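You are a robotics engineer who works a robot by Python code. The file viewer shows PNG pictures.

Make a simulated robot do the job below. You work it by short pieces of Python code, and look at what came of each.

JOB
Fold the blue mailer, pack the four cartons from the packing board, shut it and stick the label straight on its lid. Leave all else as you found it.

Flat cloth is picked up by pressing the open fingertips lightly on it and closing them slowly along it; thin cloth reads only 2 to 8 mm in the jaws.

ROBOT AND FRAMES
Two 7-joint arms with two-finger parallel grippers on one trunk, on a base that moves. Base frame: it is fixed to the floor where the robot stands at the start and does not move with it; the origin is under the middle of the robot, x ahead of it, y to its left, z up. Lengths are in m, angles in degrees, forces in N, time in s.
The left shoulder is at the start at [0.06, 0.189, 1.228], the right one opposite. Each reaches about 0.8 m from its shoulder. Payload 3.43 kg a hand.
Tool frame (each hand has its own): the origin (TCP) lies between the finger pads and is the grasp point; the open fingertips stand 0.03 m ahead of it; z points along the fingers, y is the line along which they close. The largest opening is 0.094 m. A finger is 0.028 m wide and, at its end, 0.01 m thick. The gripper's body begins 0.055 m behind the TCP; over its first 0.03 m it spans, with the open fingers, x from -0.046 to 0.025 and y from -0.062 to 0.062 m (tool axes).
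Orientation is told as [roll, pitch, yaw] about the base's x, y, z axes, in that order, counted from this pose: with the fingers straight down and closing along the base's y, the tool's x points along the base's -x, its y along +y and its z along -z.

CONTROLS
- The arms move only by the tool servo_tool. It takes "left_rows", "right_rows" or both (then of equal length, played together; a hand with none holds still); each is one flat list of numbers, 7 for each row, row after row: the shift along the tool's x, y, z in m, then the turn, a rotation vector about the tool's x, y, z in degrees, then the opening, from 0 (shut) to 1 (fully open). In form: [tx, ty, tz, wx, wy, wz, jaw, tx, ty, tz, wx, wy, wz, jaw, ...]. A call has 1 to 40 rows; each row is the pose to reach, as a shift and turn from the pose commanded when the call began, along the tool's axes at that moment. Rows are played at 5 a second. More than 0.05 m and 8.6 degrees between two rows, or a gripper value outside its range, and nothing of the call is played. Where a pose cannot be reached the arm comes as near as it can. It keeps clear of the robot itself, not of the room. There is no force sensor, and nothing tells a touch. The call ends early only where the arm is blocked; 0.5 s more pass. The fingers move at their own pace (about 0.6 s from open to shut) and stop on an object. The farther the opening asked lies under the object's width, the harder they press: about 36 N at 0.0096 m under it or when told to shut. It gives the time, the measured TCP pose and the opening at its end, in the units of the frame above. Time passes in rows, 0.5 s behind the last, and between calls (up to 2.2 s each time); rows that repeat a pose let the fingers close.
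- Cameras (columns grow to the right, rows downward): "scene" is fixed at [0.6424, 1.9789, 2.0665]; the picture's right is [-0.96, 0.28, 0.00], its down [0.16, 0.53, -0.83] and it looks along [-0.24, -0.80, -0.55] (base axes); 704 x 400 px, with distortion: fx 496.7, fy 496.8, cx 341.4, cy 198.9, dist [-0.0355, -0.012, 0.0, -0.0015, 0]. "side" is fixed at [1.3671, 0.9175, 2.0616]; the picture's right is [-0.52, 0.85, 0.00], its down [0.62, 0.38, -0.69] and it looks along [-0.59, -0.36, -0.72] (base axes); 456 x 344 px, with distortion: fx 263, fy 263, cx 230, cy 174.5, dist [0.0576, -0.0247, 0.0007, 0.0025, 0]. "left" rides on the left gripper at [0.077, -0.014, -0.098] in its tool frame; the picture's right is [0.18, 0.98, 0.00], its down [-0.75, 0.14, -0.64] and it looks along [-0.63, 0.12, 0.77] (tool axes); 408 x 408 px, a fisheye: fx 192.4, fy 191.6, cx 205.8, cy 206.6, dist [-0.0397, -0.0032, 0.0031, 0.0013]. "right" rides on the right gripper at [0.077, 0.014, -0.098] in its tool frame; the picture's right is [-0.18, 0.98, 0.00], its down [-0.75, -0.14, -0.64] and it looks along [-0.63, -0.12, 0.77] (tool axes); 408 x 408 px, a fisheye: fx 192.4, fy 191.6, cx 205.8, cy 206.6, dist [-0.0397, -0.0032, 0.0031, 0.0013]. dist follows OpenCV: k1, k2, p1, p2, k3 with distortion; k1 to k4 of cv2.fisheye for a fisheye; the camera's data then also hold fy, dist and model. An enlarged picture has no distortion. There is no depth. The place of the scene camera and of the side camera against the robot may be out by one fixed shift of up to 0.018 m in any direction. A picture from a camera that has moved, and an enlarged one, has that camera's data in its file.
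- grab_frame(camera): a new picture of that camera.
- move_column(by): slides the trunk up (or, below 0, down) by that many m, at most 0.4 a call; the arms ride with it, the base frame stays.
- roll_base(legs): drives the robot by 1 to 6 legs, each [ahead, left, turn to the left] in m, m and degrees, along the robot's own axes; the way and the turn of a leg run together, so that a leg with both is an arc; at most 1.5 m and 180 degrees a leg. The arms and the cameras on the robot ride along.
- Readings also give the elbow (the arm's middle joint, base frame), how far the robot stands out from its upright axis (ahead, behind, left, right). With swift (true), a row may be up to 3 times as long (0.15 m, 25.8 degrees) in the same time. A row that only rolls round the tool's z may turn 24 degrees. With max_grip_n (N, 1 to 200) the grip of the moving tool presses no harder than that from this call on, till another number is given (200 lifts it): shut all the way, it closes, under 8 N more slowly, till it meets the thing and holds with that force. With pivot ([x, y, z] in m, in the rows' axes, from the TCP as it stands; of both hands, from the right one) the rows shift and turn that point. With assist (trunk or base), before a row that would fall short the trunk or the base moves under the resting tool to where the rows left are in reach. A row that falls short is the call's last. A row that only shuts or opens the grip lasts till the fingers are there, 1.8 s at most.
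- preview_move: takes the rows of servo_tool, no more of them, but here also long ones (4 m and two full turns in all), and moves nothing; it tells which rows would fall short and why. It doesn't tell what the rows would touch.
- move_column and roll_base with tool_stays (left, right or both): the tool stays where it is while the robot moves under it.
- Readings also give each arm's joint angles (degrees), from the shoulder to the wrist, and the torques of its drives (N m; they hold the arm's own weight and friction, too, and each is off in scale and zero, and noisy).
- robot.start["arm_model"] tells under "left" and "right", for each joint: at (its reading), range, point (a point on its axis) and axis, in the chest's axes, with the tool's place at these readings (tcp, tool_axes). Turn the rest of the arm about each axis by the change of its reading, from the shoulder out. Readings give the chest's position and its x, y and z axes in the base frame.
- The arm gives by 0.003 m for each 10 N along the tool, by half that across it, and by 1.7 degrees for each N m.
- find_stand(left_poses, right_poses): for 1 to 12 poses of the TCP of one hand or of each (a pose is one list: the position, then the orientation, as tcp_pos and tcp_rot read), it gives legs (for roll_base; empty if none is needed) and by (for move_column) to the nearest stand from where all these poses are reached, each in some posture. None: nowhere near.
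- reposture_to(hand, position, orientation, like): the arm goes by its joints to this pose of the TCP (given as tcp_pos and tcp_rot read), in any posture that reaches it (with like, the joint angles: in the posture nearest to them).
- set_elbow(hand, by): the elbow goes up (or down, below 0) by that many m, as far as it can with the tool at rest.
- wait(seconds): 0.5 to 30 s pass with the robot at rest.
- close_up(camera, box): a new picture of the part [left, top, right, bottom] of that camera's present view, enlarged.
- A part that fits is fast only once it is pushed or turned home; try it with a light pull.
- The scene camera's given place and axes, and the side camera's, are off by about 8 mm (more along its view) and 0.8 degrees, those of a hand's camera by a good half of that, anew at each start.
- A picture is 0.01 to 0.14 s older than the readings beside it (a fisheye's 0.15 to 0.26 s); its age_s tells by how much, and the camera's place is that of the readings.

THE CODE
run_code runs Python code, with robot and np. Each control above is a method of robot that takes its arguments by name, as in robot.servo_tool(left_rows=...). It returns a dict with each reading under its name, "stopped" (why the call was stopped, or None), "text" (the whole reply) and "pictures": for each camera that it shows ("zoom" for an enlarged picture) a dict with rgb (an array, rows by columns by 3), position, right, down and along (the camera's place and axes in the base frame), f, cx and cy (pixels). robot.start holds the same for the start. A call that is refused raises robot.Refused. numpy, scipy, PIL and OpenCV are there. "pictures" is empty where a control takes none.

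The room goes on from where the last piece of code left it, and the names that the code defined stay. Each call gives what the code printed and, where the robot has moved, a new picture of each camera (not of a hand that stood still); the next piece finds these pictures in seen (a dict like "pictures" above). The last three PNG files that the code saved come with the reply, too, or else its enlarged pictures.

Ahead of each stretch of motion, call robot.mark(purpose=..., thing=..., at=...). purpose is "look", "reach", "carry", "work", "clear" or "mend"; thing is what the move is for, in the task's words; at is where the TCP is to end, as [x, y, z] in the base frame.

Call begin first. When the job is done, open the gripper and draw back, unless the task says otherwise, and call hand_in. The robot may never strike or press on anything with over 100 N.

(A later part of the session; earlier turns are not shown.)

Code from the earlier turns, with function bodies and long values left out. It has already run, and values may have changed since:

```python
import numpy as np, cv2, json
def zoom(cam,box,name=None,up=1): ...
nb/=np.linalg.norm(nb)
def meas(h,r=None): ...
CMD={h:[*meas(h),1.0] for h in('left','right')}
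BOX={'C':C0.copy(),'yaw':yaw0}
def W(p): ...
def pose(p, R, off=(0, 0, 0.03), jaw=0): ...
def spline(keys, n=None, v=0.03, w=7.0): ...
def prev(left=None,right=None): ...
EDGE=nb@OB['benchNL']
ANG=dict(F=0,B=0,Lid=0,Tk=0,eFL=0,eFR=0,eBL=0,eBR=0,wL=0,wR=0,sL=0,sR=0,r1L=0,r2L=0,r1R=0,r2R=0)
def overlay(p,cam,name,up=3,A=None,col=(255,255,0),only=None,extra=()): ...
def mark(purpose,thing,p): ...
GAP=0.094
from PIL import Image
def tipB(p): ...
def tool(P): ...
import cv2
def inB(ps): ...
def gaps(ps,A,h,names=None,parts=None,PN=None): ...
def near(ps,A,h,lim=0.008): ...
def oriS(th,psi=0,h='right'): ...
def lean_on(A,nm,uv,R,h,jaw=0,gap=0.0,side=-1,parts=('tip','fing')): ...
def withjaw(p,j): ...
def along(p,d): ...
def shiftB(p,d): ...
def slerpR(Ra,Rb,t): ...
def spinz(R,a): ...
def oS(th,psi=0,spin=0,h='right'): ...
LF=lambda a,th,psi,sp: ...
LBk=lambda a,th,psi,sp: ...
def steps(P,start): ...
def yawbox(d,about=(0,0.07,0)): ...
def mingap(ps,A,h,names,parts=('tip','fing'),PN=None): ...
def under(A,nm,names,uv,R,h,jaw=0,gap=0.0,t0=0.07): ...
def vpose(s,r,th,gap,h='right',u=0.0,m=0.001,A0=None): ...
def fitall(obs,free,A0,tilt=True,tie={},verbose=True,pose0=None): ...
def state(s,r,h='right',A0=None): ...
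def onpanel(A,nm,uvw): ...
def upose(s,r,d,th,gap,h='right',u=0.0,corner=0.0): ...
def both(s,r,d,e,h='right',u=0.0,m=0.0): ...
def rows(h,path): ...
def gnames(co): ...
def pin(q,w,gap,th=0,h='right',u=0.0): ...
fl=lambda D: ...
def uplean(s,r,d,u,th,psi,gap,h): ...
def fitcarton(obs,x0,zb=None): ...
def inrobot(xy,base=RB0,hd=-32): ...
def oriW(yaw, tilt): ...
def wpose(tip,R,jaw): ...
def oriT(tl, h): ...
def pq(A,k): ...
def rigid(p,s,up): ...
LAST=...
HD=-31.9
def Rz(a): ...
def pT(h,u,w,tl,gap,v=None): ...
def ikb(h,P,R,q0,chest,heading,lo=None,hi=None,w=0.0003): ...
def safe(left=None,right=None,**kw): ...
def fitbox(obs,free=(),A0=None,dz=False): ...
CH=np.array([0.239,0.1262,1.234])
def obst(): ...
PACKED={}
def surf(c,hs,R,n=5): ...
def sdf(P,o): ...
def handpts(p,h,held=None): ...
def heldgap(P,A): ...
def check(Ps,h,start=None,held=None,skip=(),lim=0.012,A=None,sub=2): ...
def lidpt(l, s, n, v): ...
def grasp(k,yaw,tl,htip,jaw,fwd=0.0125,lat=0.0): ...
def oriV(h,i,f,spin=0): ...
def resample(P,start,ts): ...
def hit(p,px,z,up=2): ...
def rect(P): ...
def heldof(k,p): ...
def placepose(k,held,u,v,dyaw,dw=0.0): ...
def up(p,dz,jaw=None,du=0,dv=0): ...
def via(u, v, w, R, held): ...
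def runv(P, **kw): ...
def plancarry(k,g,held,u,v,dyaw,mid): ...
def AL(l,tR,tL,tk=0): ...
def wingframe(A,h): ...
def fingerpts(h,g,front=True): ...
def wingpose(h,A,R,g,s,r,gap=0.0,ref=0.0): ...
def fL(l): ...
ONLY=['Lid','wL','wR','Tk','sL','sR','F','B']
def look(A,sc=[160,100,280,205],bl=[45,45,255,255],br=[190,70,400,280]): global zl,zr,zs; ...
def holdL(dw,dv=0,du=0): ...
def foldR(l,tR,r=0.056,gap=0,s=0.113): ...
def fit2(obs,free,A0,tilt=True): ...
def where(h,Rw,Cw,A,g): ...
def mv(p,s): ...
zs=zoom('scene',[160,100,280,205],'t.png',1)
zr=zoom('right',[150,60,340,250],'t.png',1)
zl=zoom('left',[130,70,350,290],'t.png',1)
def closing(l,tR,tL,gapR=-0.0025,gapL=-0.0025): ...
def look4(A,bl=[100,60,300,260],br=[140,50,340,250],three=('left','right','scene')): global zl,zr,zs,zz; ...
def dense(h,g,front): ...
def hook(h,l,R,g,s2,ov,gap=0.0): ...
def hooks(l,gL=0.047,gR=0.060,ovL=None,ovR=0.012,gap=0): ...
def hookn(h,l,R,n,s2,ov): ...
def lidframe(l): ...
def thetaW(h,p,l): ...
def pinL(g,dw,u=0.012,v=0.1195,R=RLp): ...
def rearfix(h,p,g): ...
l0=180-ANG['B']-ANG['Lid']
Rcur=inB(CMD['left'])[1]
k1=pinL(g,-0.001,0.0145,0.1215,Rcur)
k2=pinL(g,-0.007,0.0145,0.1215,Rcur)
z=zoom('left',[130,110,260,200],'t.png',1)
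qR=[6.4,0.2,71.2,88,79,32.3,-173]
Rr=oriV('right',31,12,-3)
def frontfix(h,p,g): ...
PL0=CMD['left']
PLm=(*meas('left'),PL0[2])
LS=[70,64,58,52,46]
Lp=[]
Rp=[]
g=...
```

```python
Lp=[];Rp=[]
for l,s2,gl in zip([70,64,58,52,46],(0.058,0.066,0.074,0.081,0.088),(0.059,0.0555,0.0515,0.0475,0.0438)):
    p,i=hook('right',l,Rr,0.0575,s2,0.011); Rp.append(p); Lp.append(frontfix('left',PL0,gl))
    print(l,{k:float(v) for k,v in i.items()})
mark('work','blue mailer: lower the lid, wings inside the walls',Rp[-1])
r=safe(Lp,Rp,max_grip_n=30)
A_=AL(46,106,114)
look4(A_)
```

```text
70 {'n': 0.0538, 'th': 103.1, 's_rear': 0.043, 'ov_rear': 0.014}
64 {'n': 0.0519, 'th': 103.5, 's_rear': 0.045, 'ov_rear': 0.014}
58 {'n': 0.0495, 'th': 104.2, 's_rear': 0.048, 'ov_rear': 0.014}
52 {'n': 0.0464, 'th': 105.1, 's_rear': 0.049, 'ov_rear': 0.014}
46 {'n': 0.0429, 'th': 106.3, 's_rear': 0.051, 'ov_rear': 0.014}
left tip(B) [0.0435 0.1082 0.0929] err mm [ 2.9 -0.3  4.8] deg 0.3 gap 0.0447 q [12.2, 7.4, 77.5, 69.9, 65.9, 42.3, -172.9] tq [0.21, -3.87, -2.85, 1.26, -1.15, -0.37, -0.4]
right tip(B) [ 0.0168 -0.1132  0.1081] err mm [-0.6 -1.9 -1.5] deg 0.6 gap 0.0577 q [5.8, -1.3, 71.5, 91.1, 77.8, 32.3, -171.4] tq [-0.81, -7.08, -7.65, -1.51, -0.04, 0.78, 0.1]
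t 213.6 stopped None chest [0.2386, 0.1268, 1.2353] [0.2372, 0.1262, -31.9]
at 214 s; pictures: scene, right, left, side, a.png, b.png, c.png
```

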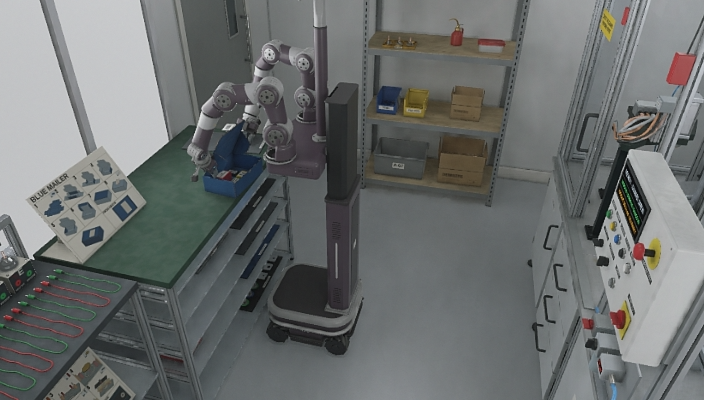

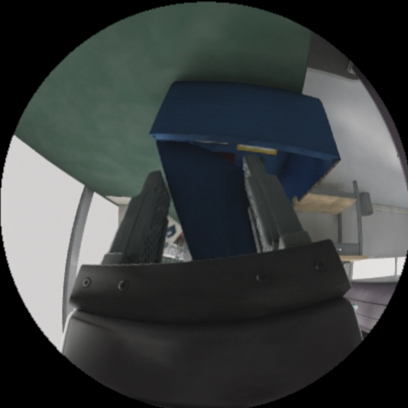

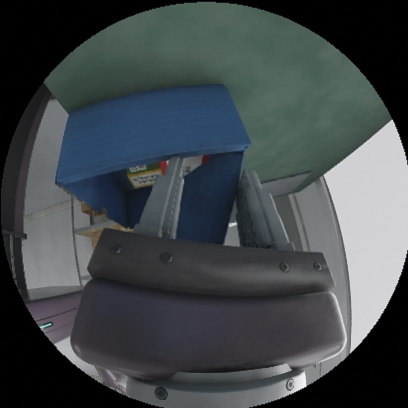

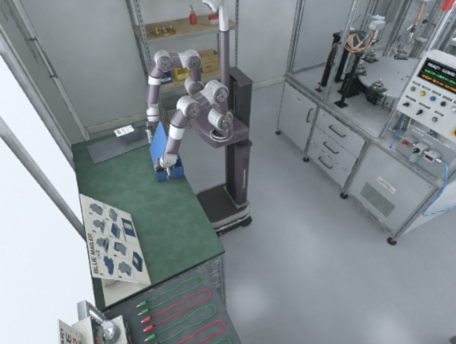

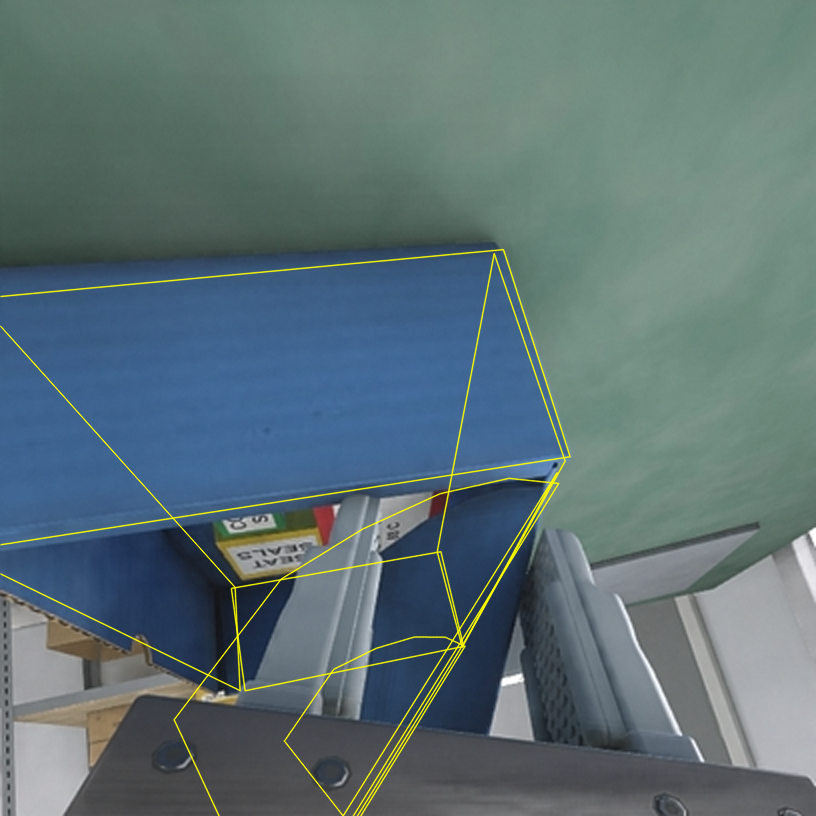

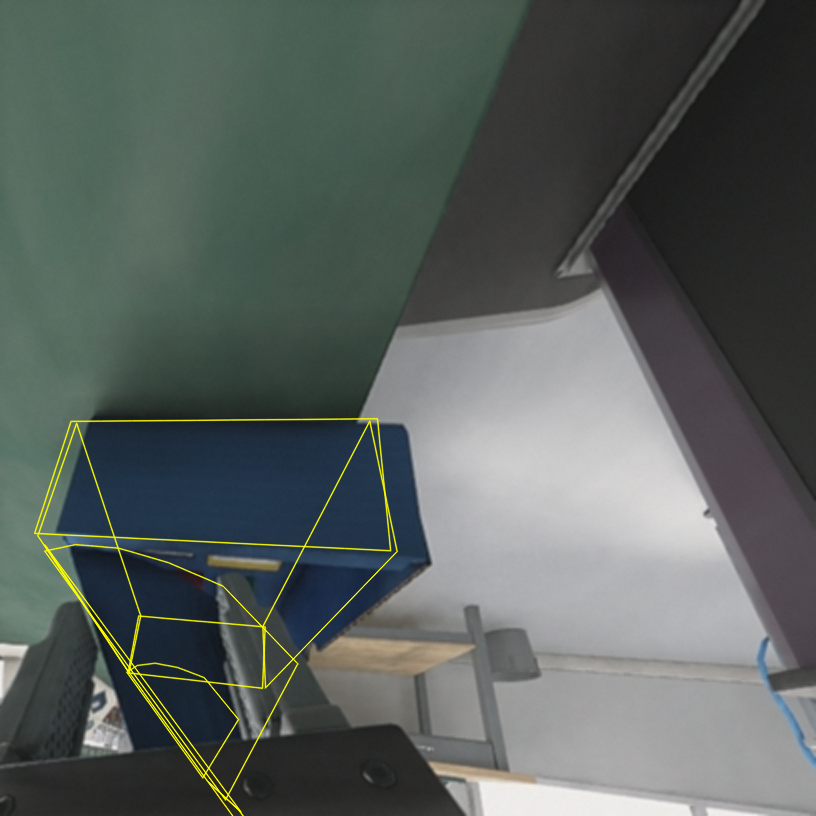

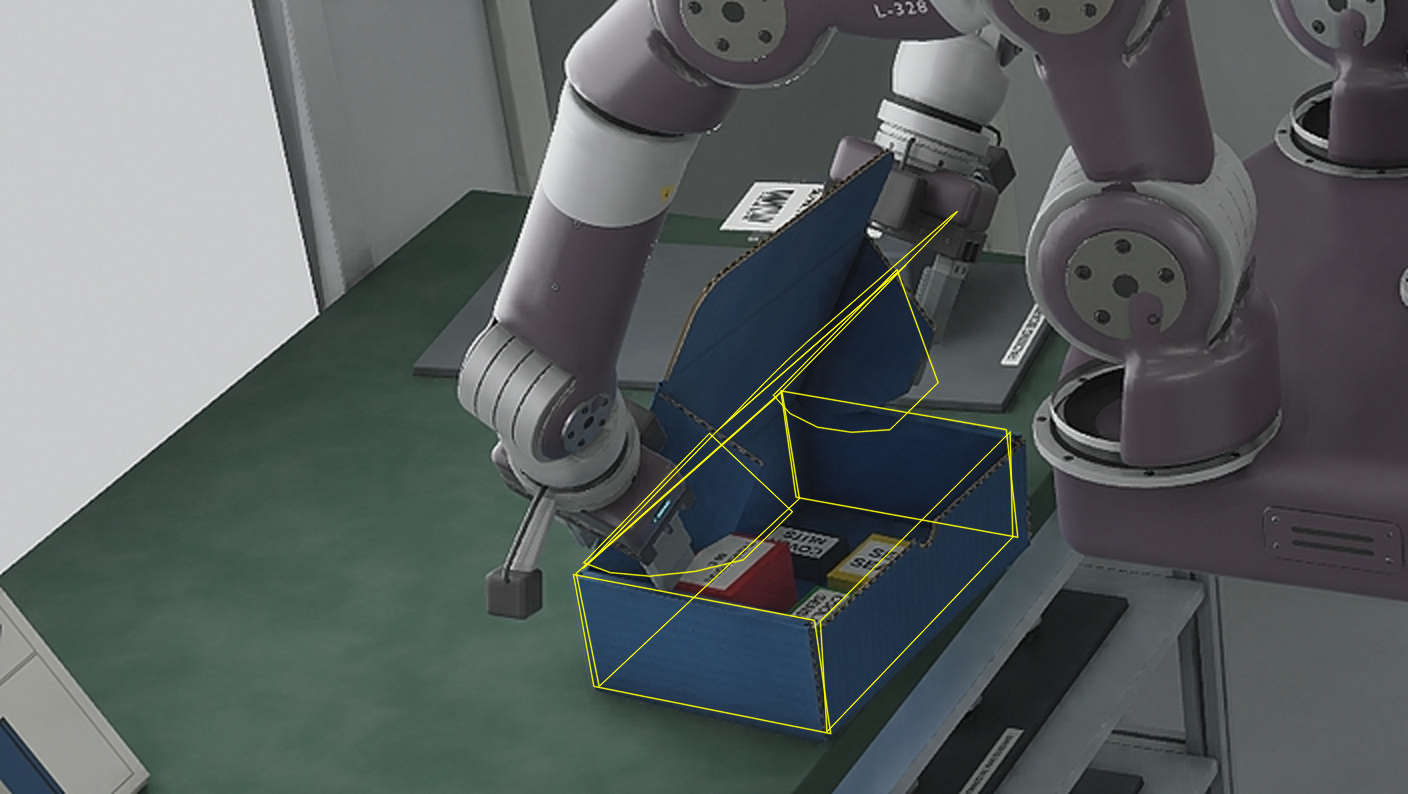

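```python
obs=[(zs,'scene',2,[((-0.08,0.124,-0.003),(827,739)),((0.08,0.124,0.078),(572,578)),((0.08,0.124,-0.003),(592,692)),((-0.08,-0.124,-0.003),(1029,541)),(('wR',5),(934,327)),(('wL',5),(764,465)),(('wL',6),(660,390)),(('wR',6),(866,233)),(('Tk',3),(884,152))]),
(zr,'right',2,[((0.08,-0.124,-0.003),(95,416)),((-0.08,-0.124,-0.003),(406,426)),((0.08,-0.124,0.0765),(57,530))]),
(zl,'left',2,[((0.08,0.124,-0.003),(500,243)),((0.08,0.124,0.0765),(567,453))])]
Rw,Cw,An,x=fit2(obs,['Lid','B','wR','wL','Tk'],AL(58,105,112))
BOX['C']=np.r_[Cw[:2],0.8638]; BOX['yaw']+=x[2]; ANG.update(An); l0=180-ANG['B']-ANG['Lid']
print(BOX, BOX['C']@nb-EDGE-0.005)
for h in ('left','right'): print(h,thetaW(h,(*meas(h),LAST[h+'_finger_gap']/GAP),l0))
a=zoom('left',[190,125,270,205],'a.png',2)
b=zoom('right',[135,110,215,190],'b.png',2)
c=zoom('side',[135,140,185,185],'c.png',2)
print(PACKED)
```

```text
du,dv,dyaw,roll,pitch [-0.0083  0.0038 -2.648   0.1643  0.714 ] {'Lid': np.float64(26.7), 'B': np.float64(91.8), 'wR': np.float64(98.7), 'wL': np.float64(110.2), 'Tk': np.float64(-1.3)} l 61.5 res [0.7 1.  0.7 1.2 0.9 0.2 0.3 0.3 0.5 1.1 1.4 0.2 1.5 0.3]
{'C': array([ 0.5621, -0.0507,  0.8638]), 'yaw': np.float64(-38.167852050689596)} 0.06676158700419949
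left {'th': 115.1, 's': 0.039, 'r': 0.041, 'deep': 0.0309, 'reargap': 0.002, 's_rear': 0.02, 'ov_rear': 0.0173, 'low': array([0.02  , 0.1185, 0.0756])}
right {'th': 97.3, 's': 0.063, 'r': 0.051, 'deep': 0.0221, 'reargap': 0.0013, 's_rear': 0.043, 'ov_rear': 0.0112, 'low': array([-0.0033, -0.1307,  0.0923])}
{'red': (0.035, 0.04, 0), 'yellow': (-0.014, -0.0494, 90), 'black': (0.0445, -0.0476, 0), 'green': (-0.02, 0.0385, 0)}
at 214 s; pictures: a.png, b.png, c.png
```

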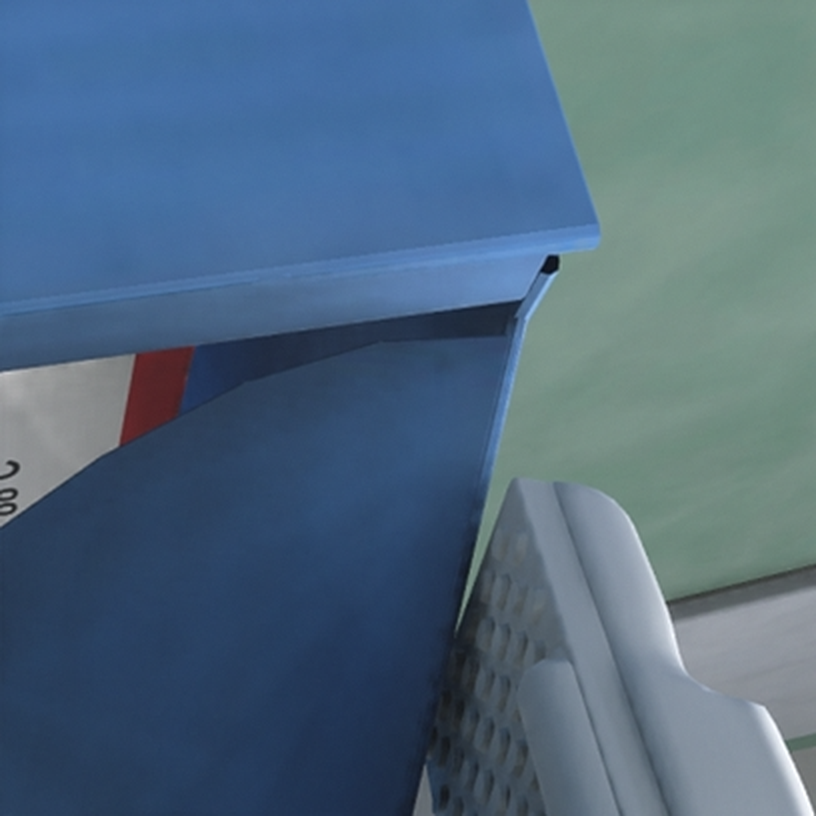

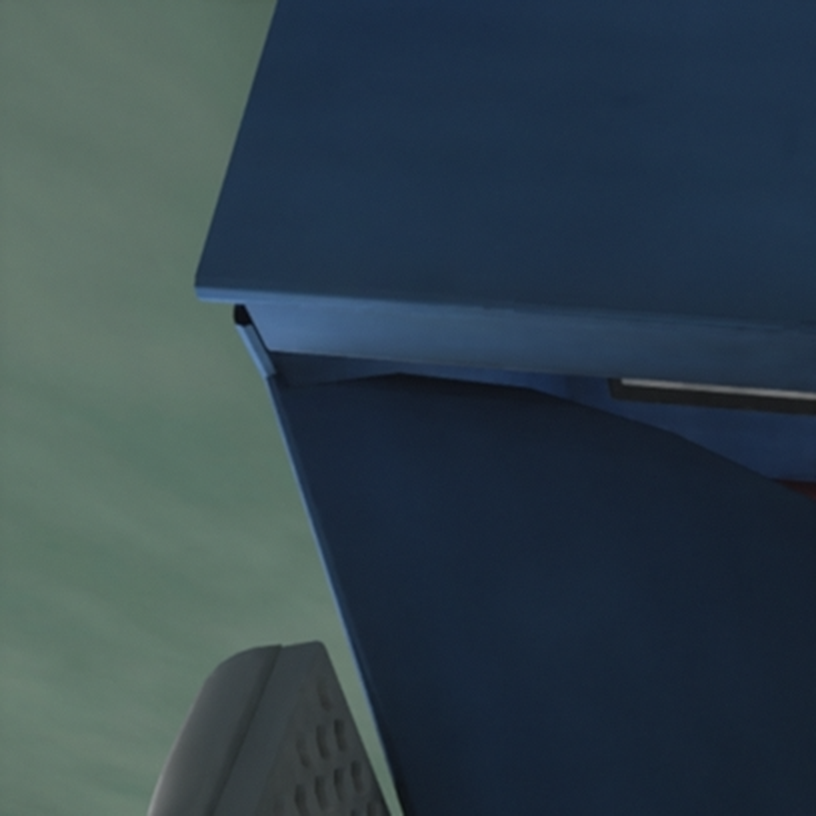

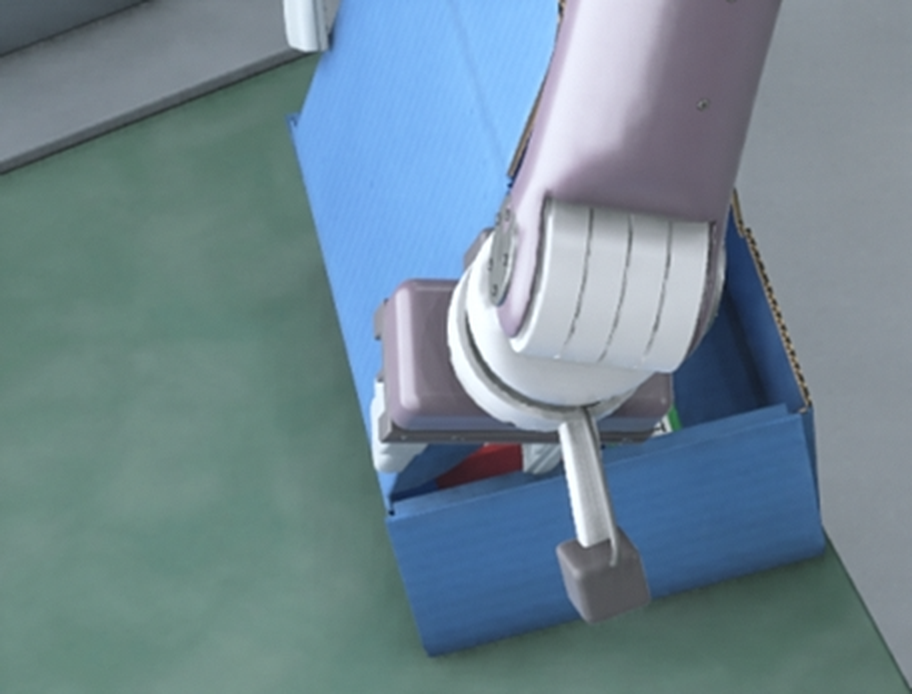

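```python
a=zoom('left',[150,130,210,190],'a.png',2)
print(np.round(lidframe(l0)[0],4))
def ridge(l):
    o_,e,ni=lidframe(l); return o_+e*0.153
def flappt(l,t,r,v=0,out=0.003):
    a=np.radians(l-t); return ridge(l)+r*np.array([-np.cos(a),0,np.sin(a)])+out*np.array([np.sin(a),0,np.cos(a)])+[0,v,0]
qR=LAST['right_joint angles']
for inw,f_ in ((0,0),(10,0),(18,0),(18,-8),(25,0),(25,-8)):
    R_=oriV('right',inw,f_,0)
    for (l,t,r_,g) in ((62,0,0.05,0.07),(60,60,0.045,0.07),(58,105,0.04,0.055),(20,105,0.04,0.055)):
        p=pose(flappt(l,t,r_,-0.04),R_,off=(0,g/2,0.03),jaw=g/GAP)
        print(inw,f_,(l,t),tipB(p),ikb('right',p[0],p[1],qR,CH,HD))
```

```text
[ 0.0747 -0.      0.0762]
0 0 (62, 0) [ 0.017  -0.04    0.2569] (array([-28.,  -3.,  46.,  83.,   0.,  54., -56.]), np.float64(0.0), np.float64(0.0))
0 0 (60, 60) [-0.0118 -0.04    0.2117] (array([-30.,  -8.,  57.,  84.,   0.,  47., -54.]), np.float64(0.0), np.float64(0.0))
0 0 (58, 105) [-0.0084 -0.04    0.1787] (array([-30.,  -5.,  60.,  83.,   0.,  42., -54.]), np.float64(0.0), np.float64(0.0))
0 0 (20, 105) [-0.0473 -0.04    0.0883] (array([-34.,   1.,  69.,  84.,   0.,  26., -50.]), np.float64(0.0), np.float64(0.0))
10 0 (62, 0) [ 0.017  -0.04    0.2569] (array([-22.,  -8.,  48.,  87.,  12.,  48., -70.]), np.float64(0.0), np.float64(0.0))
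10 0 (60, 60) [-0.0118 -0.04    0.2117] (array([-24.,  -8.,  50.,  96.,  14.,  37., -70.]), np.float64(0.0), np.float64(0.0))
10 0 (58, 105) [-0.0084 -0.04    0.1787] (array([-24.,  -2.,  49.,  97.,  17.,  31., -74.]), np.float64(0.0), np.float64(0.0))
10 0 (20, 105) [-0.0473 -0.04    0.0883] (array([ -28.,   24.,   30.,  118.,   71.,    9., -126.]), np.float64(0.0), np.float64(0.0))
18 0 (62, 0) [ 0.017  -0.04    0.2569] (array([-17.,  -8.,  45.,  94.,  24.,  44., -84.]), np.float64(0.0), np.float64(0.0))
18 0 (60, 60) [-0.0118 -0.04    0.2117] (array([-19.,  -5.,  44., 104.,  31.,  33., -90.]), np.float64(0.0), np.float64(0.0))
18 0 (58, 105) [-0.0084 -0.04    0.1787] (array([-19.,   2.,  42., 106.,  38.,  27., -98.]), np.float64(0.0), np.float64(0.0))
18 0 (20, 105) [-0.0473 -0.04    0.0883] (array([ -22.,    9.,   53.,  106.,   80.,   16., -140.]), np.float64(0.0), np.float64(0.0))
18 -8 (62, 0) [ 0.0166 -0.04    0.252 ] (array([-15.,  -2.,  45.,  87.,  25.,  53., -83.]), np.float64(0.0), np.float64(0.0))
18 -8 (60, 60) [-0.0122 -0.04    0.2068] (array([-17.,  -1.,  47.,  96.,  30.,  43., -88.]), np.float64(0.0), np.float64(0.0))
18 -8 (58, 105) [-0.0086 -0.04    0.1749] (array([-17.,   4.,  47.,  96.,  33.,  38., -93.]), np.float64(0.0), np.float64(0.0))
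18 -8 (20, 105) [-0.0476 -0.04    0.0845] (array([ -19.,   17.,   46.,  104.,   60.,   23., -121.]), np.float64(0.0), np.float64(0.0))
25 0 (62, 0) [ 0.017  -0.04    0.2569] (array([-13.,  -7.,  44.,  98.,  36.,  43., -97.]), np.float64(0.0), np.float64(0.0))
25 0 (60, 60) [-0.0118 -0.04    0.2117] (array([ -14.,   -5.,   44.,  107.,   46.,   33., -109.]), np.float64(0.0), np.float64(0.0))
25 0 (58, 105) [-0.0084 -0.04    0.1787] (array([ -14.,    0.,   45.,  107.,   54.,   29., -118.]), np.float64(0.0), np.float64(0.0))
25 0 (20, 105) [-0.0473 -0.04    0.0883] (array([ -17.,    3.,   65.,  100.,   85.,   23., -149.]), np.float64(0.0), np.float64(0.0))
25 -8 (62, 0) [ 0.0166 -0.04    0.252 ] (array([-11.,  -2.,  45.,  91.,  34.,  52., -94.]), np.float64(0.0), np.float64(0.0))
25 -8 (60, 60) [-0.0122 -0.04    0.2068] (array([ -12.,   -1.,   46.,   99.,   41.,   42., -102.]), np.float64(0.0), np.float64(0.0))
25 -8 (58, 105) [-0.0086 -0.04    0.1749] (array([ -12.,    4.,   47.,   98.,   45.,   39., -107.]), np.float64(0.0), np.float64(0.0))
25 -8 (20, 105) [-0.0476 -0.04    0.0845] (array([ -15.,   13.,   56.,   99.,   70.,   28., -135.]), np.float64(0.0), np.float64(0.0))
at 214 s; pictures: a.png
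```

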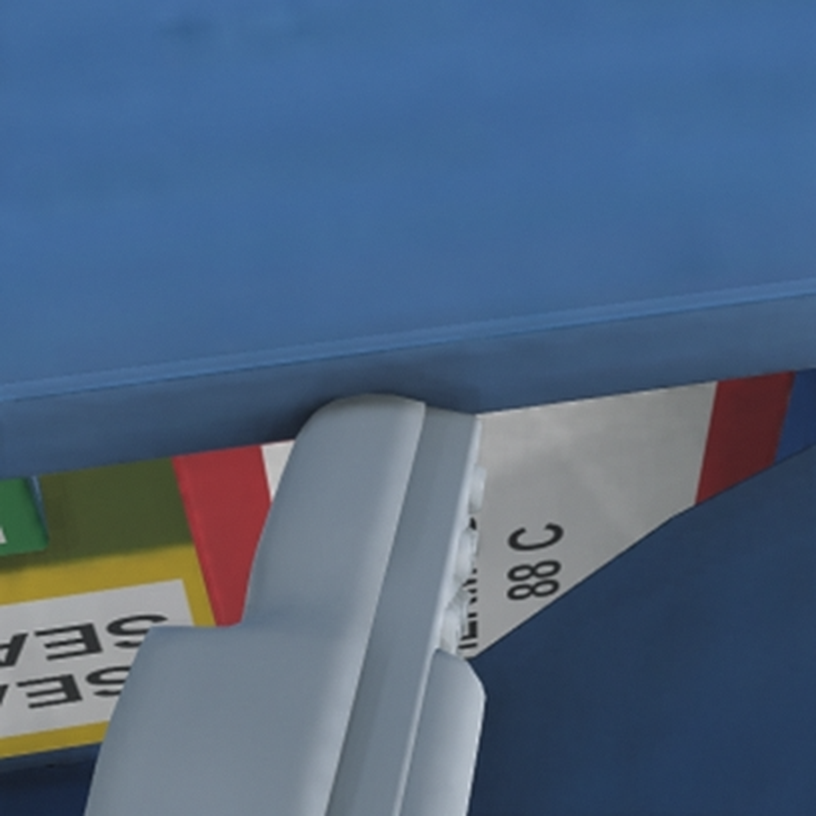

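```python
def tipon(l,t,r,R,g,v=0.0,clear=0.0):
    # right front fingertip touches the flap's outer face at r
    a=np.radians(l-t); nf=np.array([np.sin(a),0,np.cos(a)])
    C_=np.array([(x_,y_,0.03) for x_ in(-.0135,.0135) for y_ in(g/2,g/2+0.008)])
    k=np.argmin((C_@R.T)@nf)
    c=C_[k].copy(); vv=v+(R@np.array([c[0],0,0]))[1]
    return pose(flappt(l,t,r,vv,0.003+clear),R,off=c,jaw=g/GAP)
def Vpose(l,t,rf,R,v=0.0,pen=0.0):
    # both fingertips touch: front on flap at rf, rear on the lid
    o_,e,ni=lidframe(l)
    for g in np.arange(0.094,0.02,-0.0001):
        p=tipon(l,t,rf,R,g,v); P,Rb=inB(p)
        Q=P+np.array([(x_,-g/2,0.03) for x_ in(-.0135,.0135)])@Rb.T-o_
        k=np.argmax(Q@ni)
        if Q[k]@ni>-0.003+pen: break
    return p,round(g,4),round(0.153-Q[k]@e,4)
p0=CMD['right']
k1=up(p0,0.002,0.067/GAP,du=0.002,dv=-0.020)
k2=pose((0.036,-0.150,0.17),oriV('right',28,7,0),jaw=0.067/GAP)
k3=pose((0.046,-0.140,0.255),oriV('right',22,0,0),jaw=0.067/GAP)
RpA=spline([p0,k1,k2,k3],v=0.035)
print(len(RpA),check(RpA,'right',skip=('red','yellow','black','green')))
g=0.067
seq=[tipon(62,0,0.058,oriV('right',16,-2,0),g,-0.01,0.01),tipon(61,30,0.055,oriV('right',14,-4,0),g,-0.01),tipon(60,65,0.048,oriV('right',12,-6,0),g,-0.01),tipon(55,90,0.042,oriV('right',12,-8,0),g,-0.01)]
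for l,f_ in ((50,-7),(40,3),(30,13),(21,21)):
    p,g_,rr=Vpose(l,106,0.040,oriV('right',12,f_,0),-0.01); seq.append(p); print(l,g_,rr,tipB(p))
full=RpA+spline([RpA[-1]]+seq,v=0.03,w=6)
print(len(full),prev(None,full))
q=qR
for p in [k2,k3]+seq:
    q,e1,e2=ikb('right',p[0],p[1],q,CH,HD); print(tipB(p),q,e1,e2)
```

```text
6 {'Lid/tip': (0.0075, 0), 'wR/tip': (0.0088, 0)}
50 0.0619 0.0534 [-0.0173 -0.01    0.1607]
40 0.0619 0.0534 [-0.0305 -0.01    0.1433]
30 0.0619 0.0534 [-0.0403 -0.01    0.1238]
21 0.0631 0.055 [-0.0454 -0.01    0.1047]
21 every row is in reach
[ 0.036 -0.15   0.17 ] [  10.   -2.   54.  101.   55.   36. -143.] 0.0 0.0
[ 0.046 -0.14   0.255] [   4.   -3.   39.   98.   30.   49. -108.] 0.0 0.0
[ 0.0287 -0.01    0.2709] [-21.   3.  34.  92.  21.  48. -76.] 0.0 0.0
[-0.0035 -0.01    0.2413] [-24.   1.  37.  97.  21.  44. -74.] 0.0 0.0
[-0.0163 -0.01    0.2068] [-26.   4.  39.  97.  21.  40. -73.] 0.0 0.0
[-0.0156 -0.01    0.1779] [-25.   8.  41.  95.  23.  39. -77.] 0.0 0.0
[-0.0173 -0.01    0.1607] [-26.   9.  43.  95.  25.  35. -78.] 0.0 0.0
[-0.0305 -0.01    0.1433] [-31.   3.  49. 102.  26.  18. -77.] 0.0 0.0
[-0.0403 -0.01    0.1238] [-37.   1.  53. 109.  28.   0. -75.] 0.0 0.0
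[-0.0454 -0.01    0.1047] [-43.   2.  58. 110.  31. -15. -74.] 0.0 0.0
at 214 s; pictures: scene, side
```

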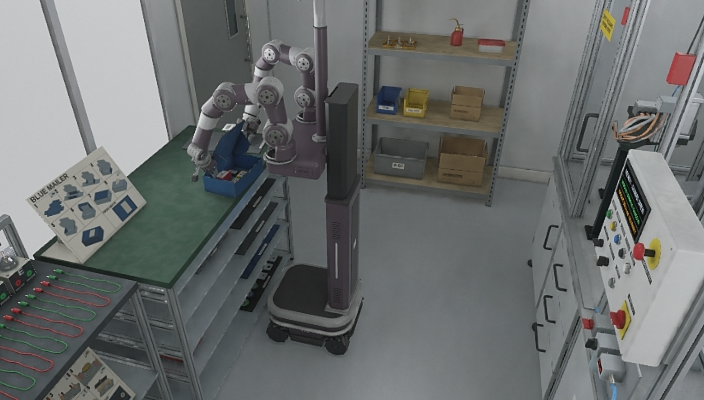

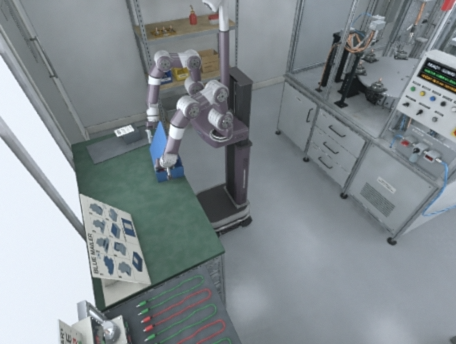

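```python
RpA=[up(p0,0.0,0.067/GAP,du=0.001,dv=-0.012)]+spline([up(p0,0.0,0.067/GAP,du=0.001,dv=-0.012),up(p0,0.012,0.067/GAP,du=0.004,dv=-0.028),k2,k3],v=0.035)
mark('reach','blue mailer: tuck flap',k3)
r=safe(None,RpA)
look4(ANG,three=('left','side','scene'))
```

```text
left tip(B) [0.0471 0.1066 0.093 ] err mm [ 3.1 -0.2  4.9] deg 0.2 gap 0.0452 q [12.2, 7.7, 79.2, 67.9, 65.9, 42.3, -173.0] tq [-0.31, -3.27, -2.75, 1.34, -1.18, -0.46, -0.39]
right tip(B) [ 0.045  -0.1424  0.2543] err mm [-1.1 -2.4 -0.7] deg 0.3 gap 0.0675 q [4.5, -1.6, 37.4, 100.4, 30.8, 47.2, -110.2] tq [-0.08, -8.23, -8.55, -3.93, 0.24, 0.14, 0.02]
t 216.0 stopped None chest [0.2382, 0.127, 1.2408] [0.2371, 0.1262, -31.9]
at 216 s; pictures: scene, right, side, a.png, b.png, c.png
```

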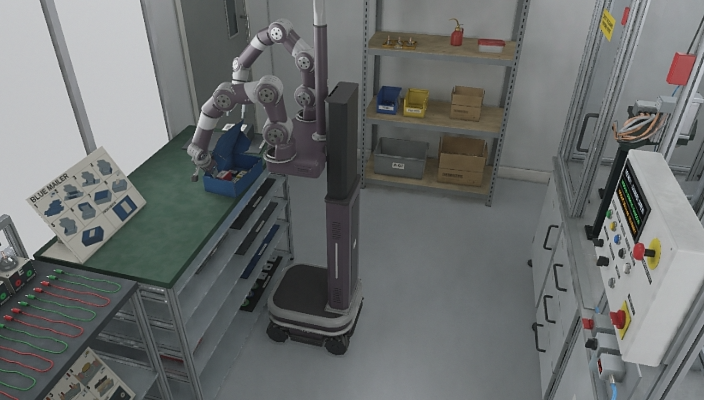

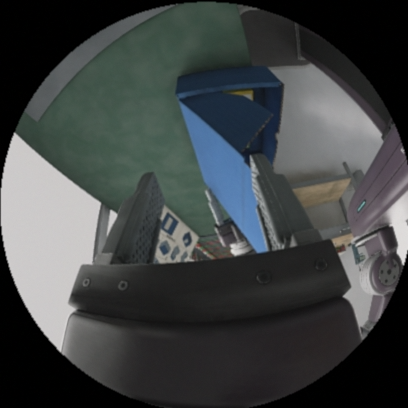

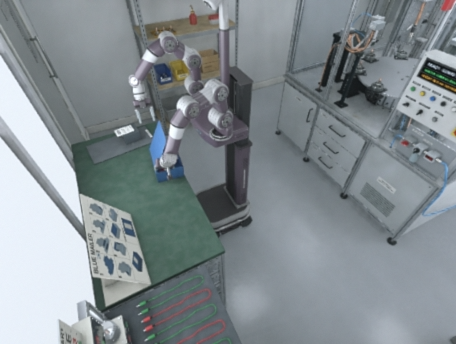

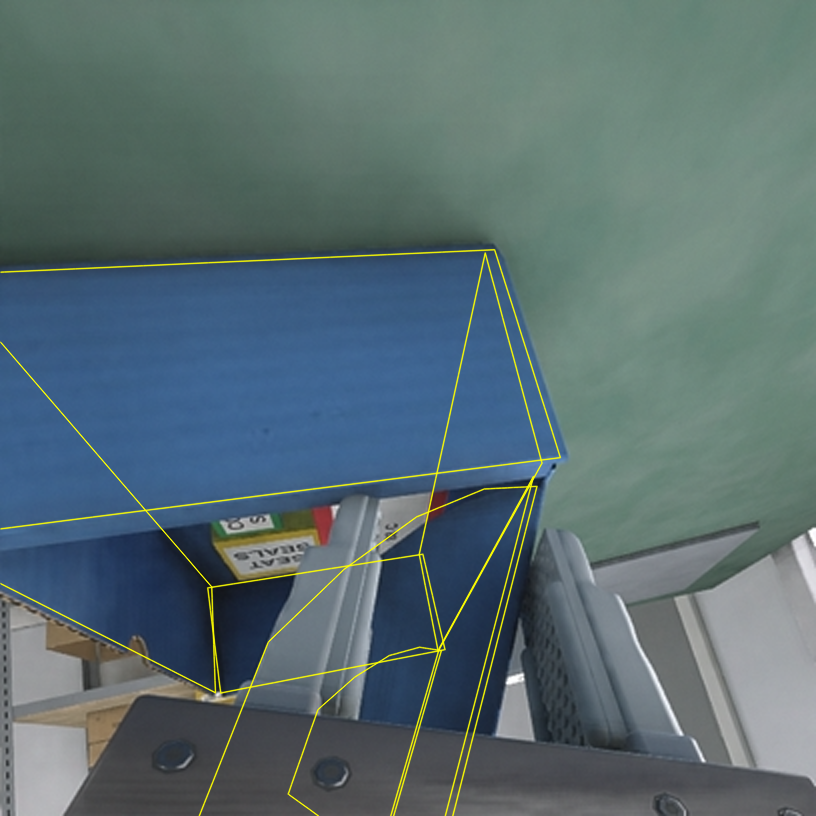

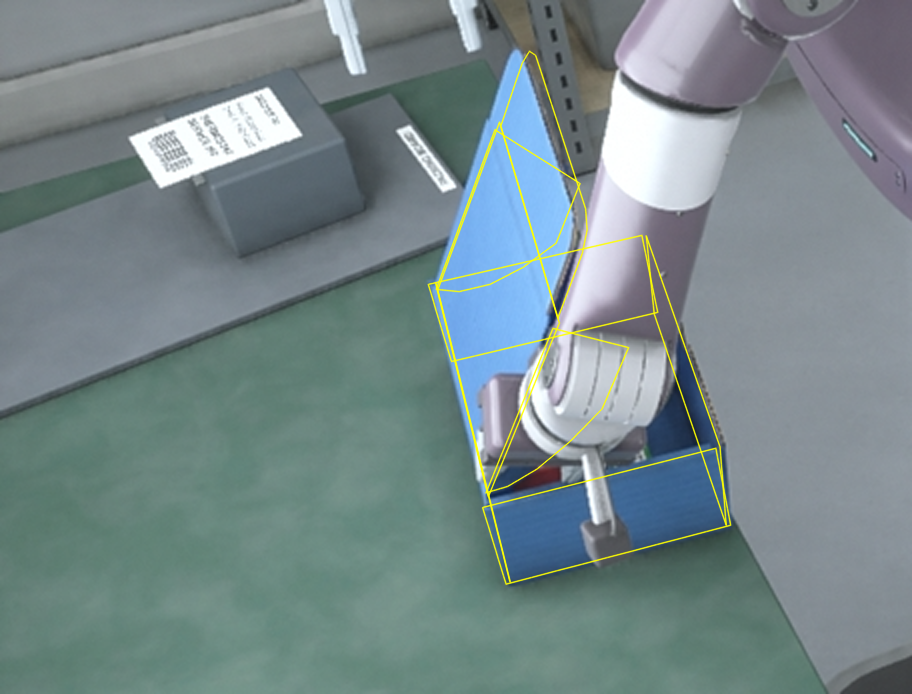

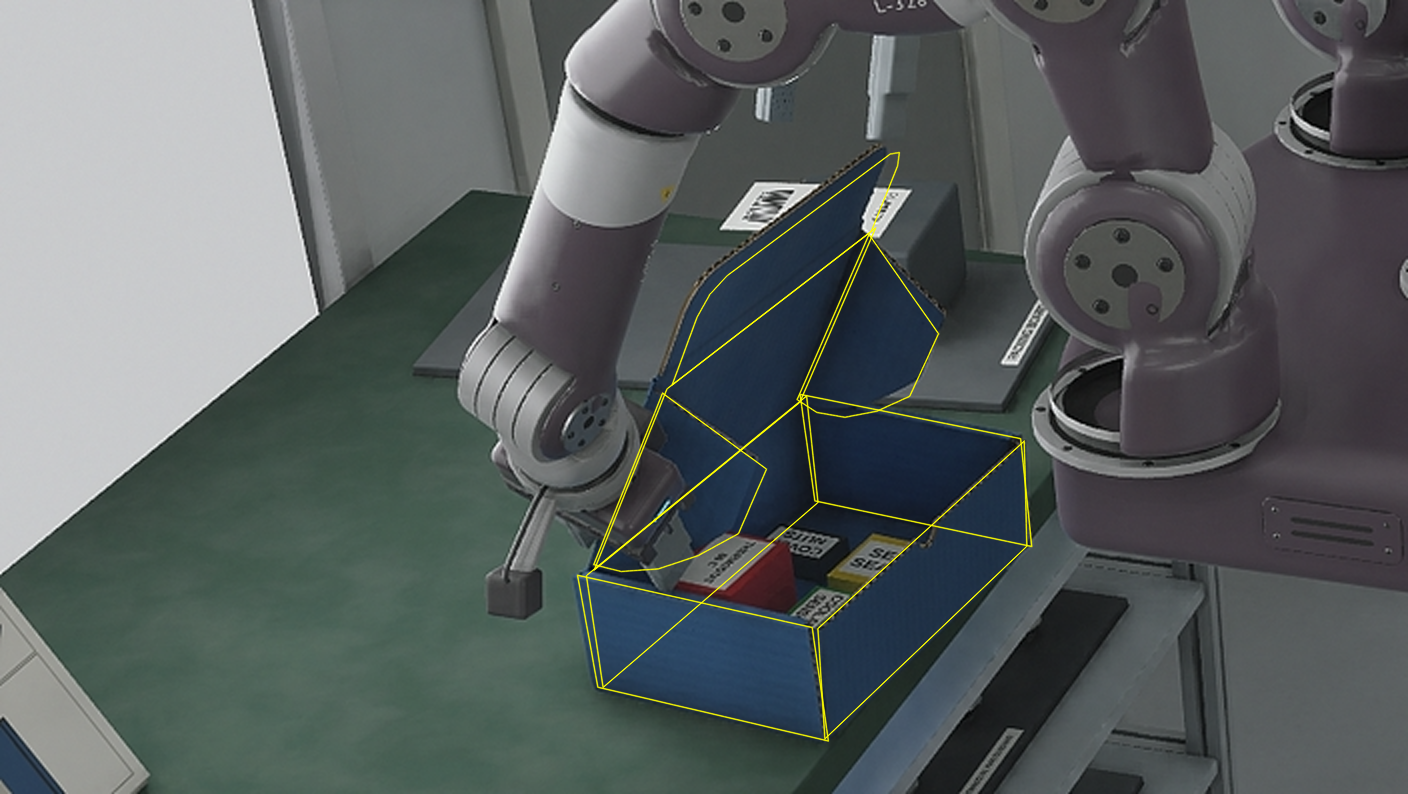

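```python
zr=zoom('right',[160,50,310,260],'t.png',1)
ANG['B']=90; ANG['Lid']=27.5; ANG['wR']=86; ANG['Tk']=-2
overlay(zr,'right','a.png',2,ANG,only=ONLY)
Image.fromarray(cv2.resize(zr['rgb'],None,fx=2,fy=2,interpolation=cv2.INTER_CUBIC)).save('b.png')
overlay(zs,'scene','c.png',2,ANG,only=ONLY)
```

```text
at 216 s; pictures: a.png, b.png, c.png
```

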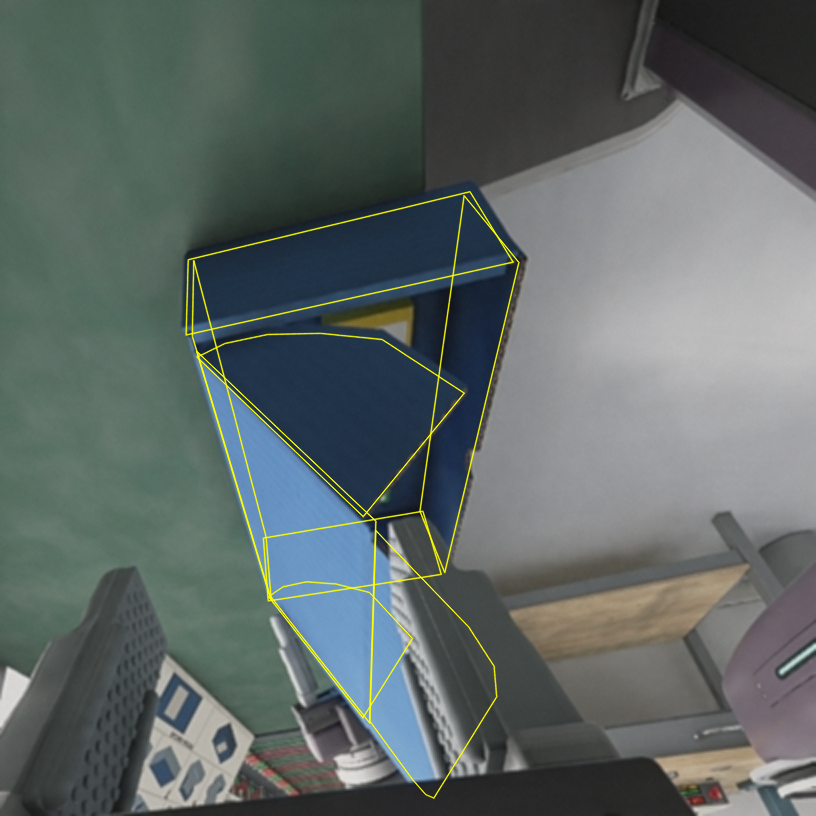

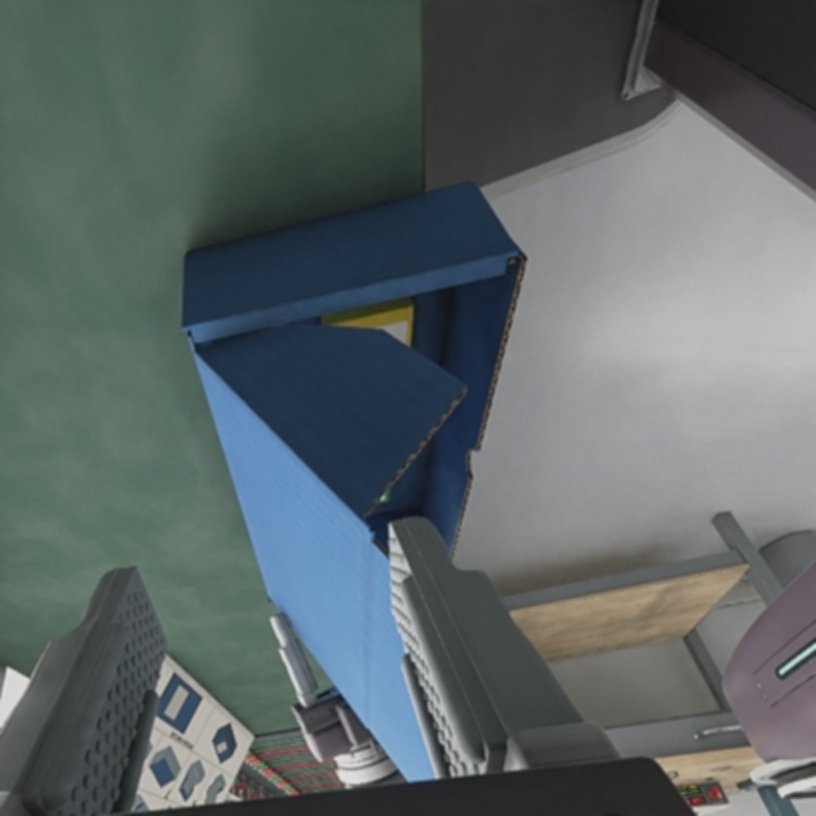

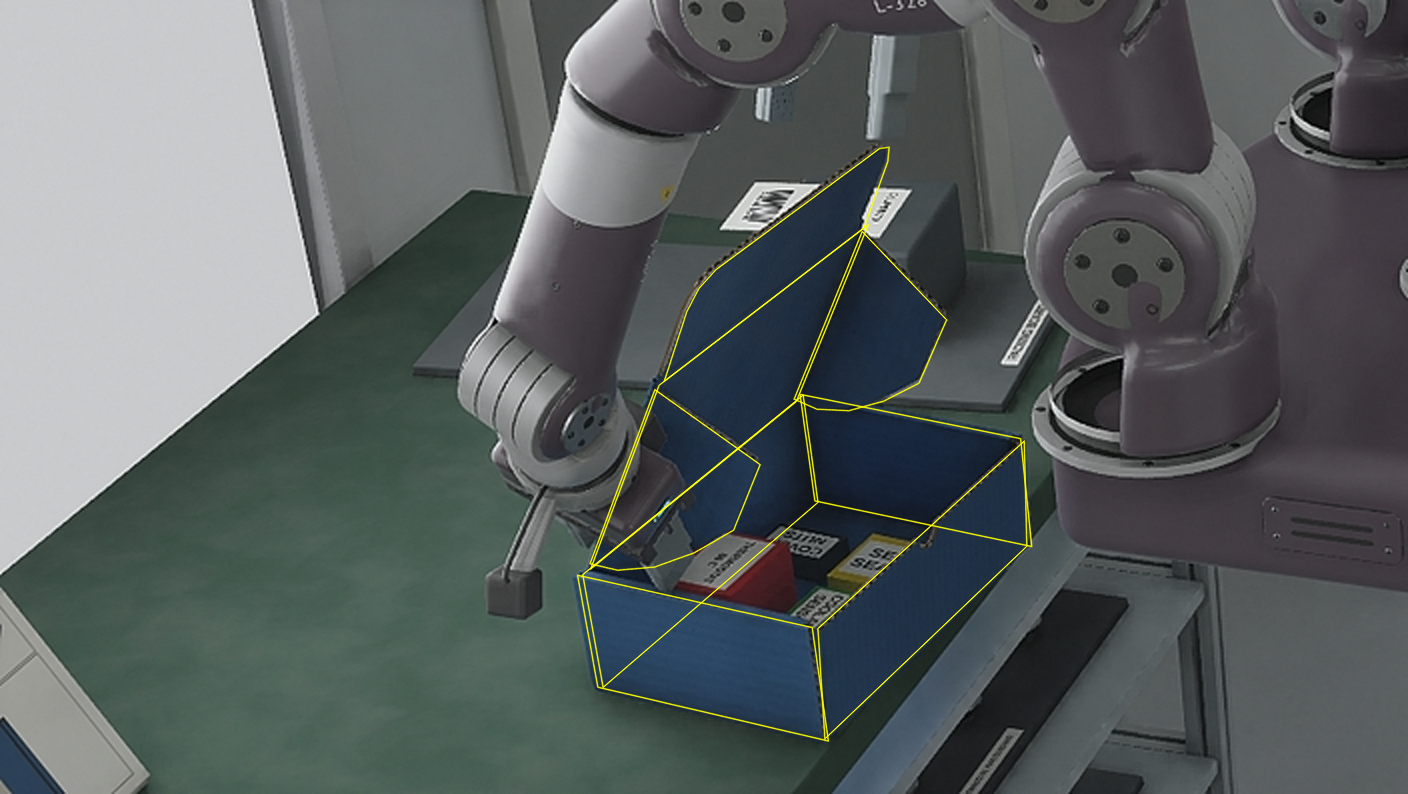

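```python
g=0.067
a0=tipon(62.5,-2,0.058,oriV('right',16,-2,0),g,0.0,0.008)
F1=[tipon(l,t,r_,oriV('right',i_,f_,0),g,0.0) for l,t,r_,i_,f_ in ((62,10,0.058,15,-2),(61.3,24,0.057,14,-3),(60.6,38,0.056,13,-4),(60,52,0.054,12,-5),(59,66,0.051,12,-6))]
mid=pose((0.042,-0.07,0.268),oriV('right',19,-1,0),jaw=g/GAP)
P1=spline([CMD['right'],mid,a0],v=0.04)
print(check(P1,'right',skip=('red','yellow','black','green')))
mark('work','blue mailer: fold the tuck flap',F1[-1])
r=safe(None,P1+F1)
A_=AL(59,86,112,66)
zr=zoom('right',[140,60,330,260],'t.png',1); zs=zoom('scene',[160,100,280,205],'t.png',1); zz=zoom('side',[112,115,192,195],'t.png',1)
overlay(zr,'right','a.png',2,A_,only=ONLY); overlay(zz,'side','b.png',2,A_,only=ONLY); overlay(zs,'scene','c.png',2,A_,only=ONLY)
```

```text
{'Tk/tip': (0.0071, 3)}
left tip(B) [0.0444 0.1068 0.093 ] err mm [0.5 0.1 4.9] deg 0.3 gap 0.0431 q [12.2, 7.8, 79.1, 68.0, 65.8, 42.3, -172.6] tq [0.62, -4.52, -3.95, 0.59, -0.85, -0.41, -0.29]
right tip(B) [-0.0203  0.0004  0.2049] err mm [-1.5  0.5  1.5] deg 0.3 gap 0.0674 q [-27.5, 6.8, 36.7, 98.7, 21.6, 37.8, -72.9] tq [-0.01, -9.12, -7.35, -2.56, -0.03, 0.03, -0.06]
t 218.3 stopped None chest [0.2386, 0.1279, 1.2398] [0.2371, 0.1262, -31.9]
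at 218 s; pictures: scene, right, side, a.png, b.png, c.png
```

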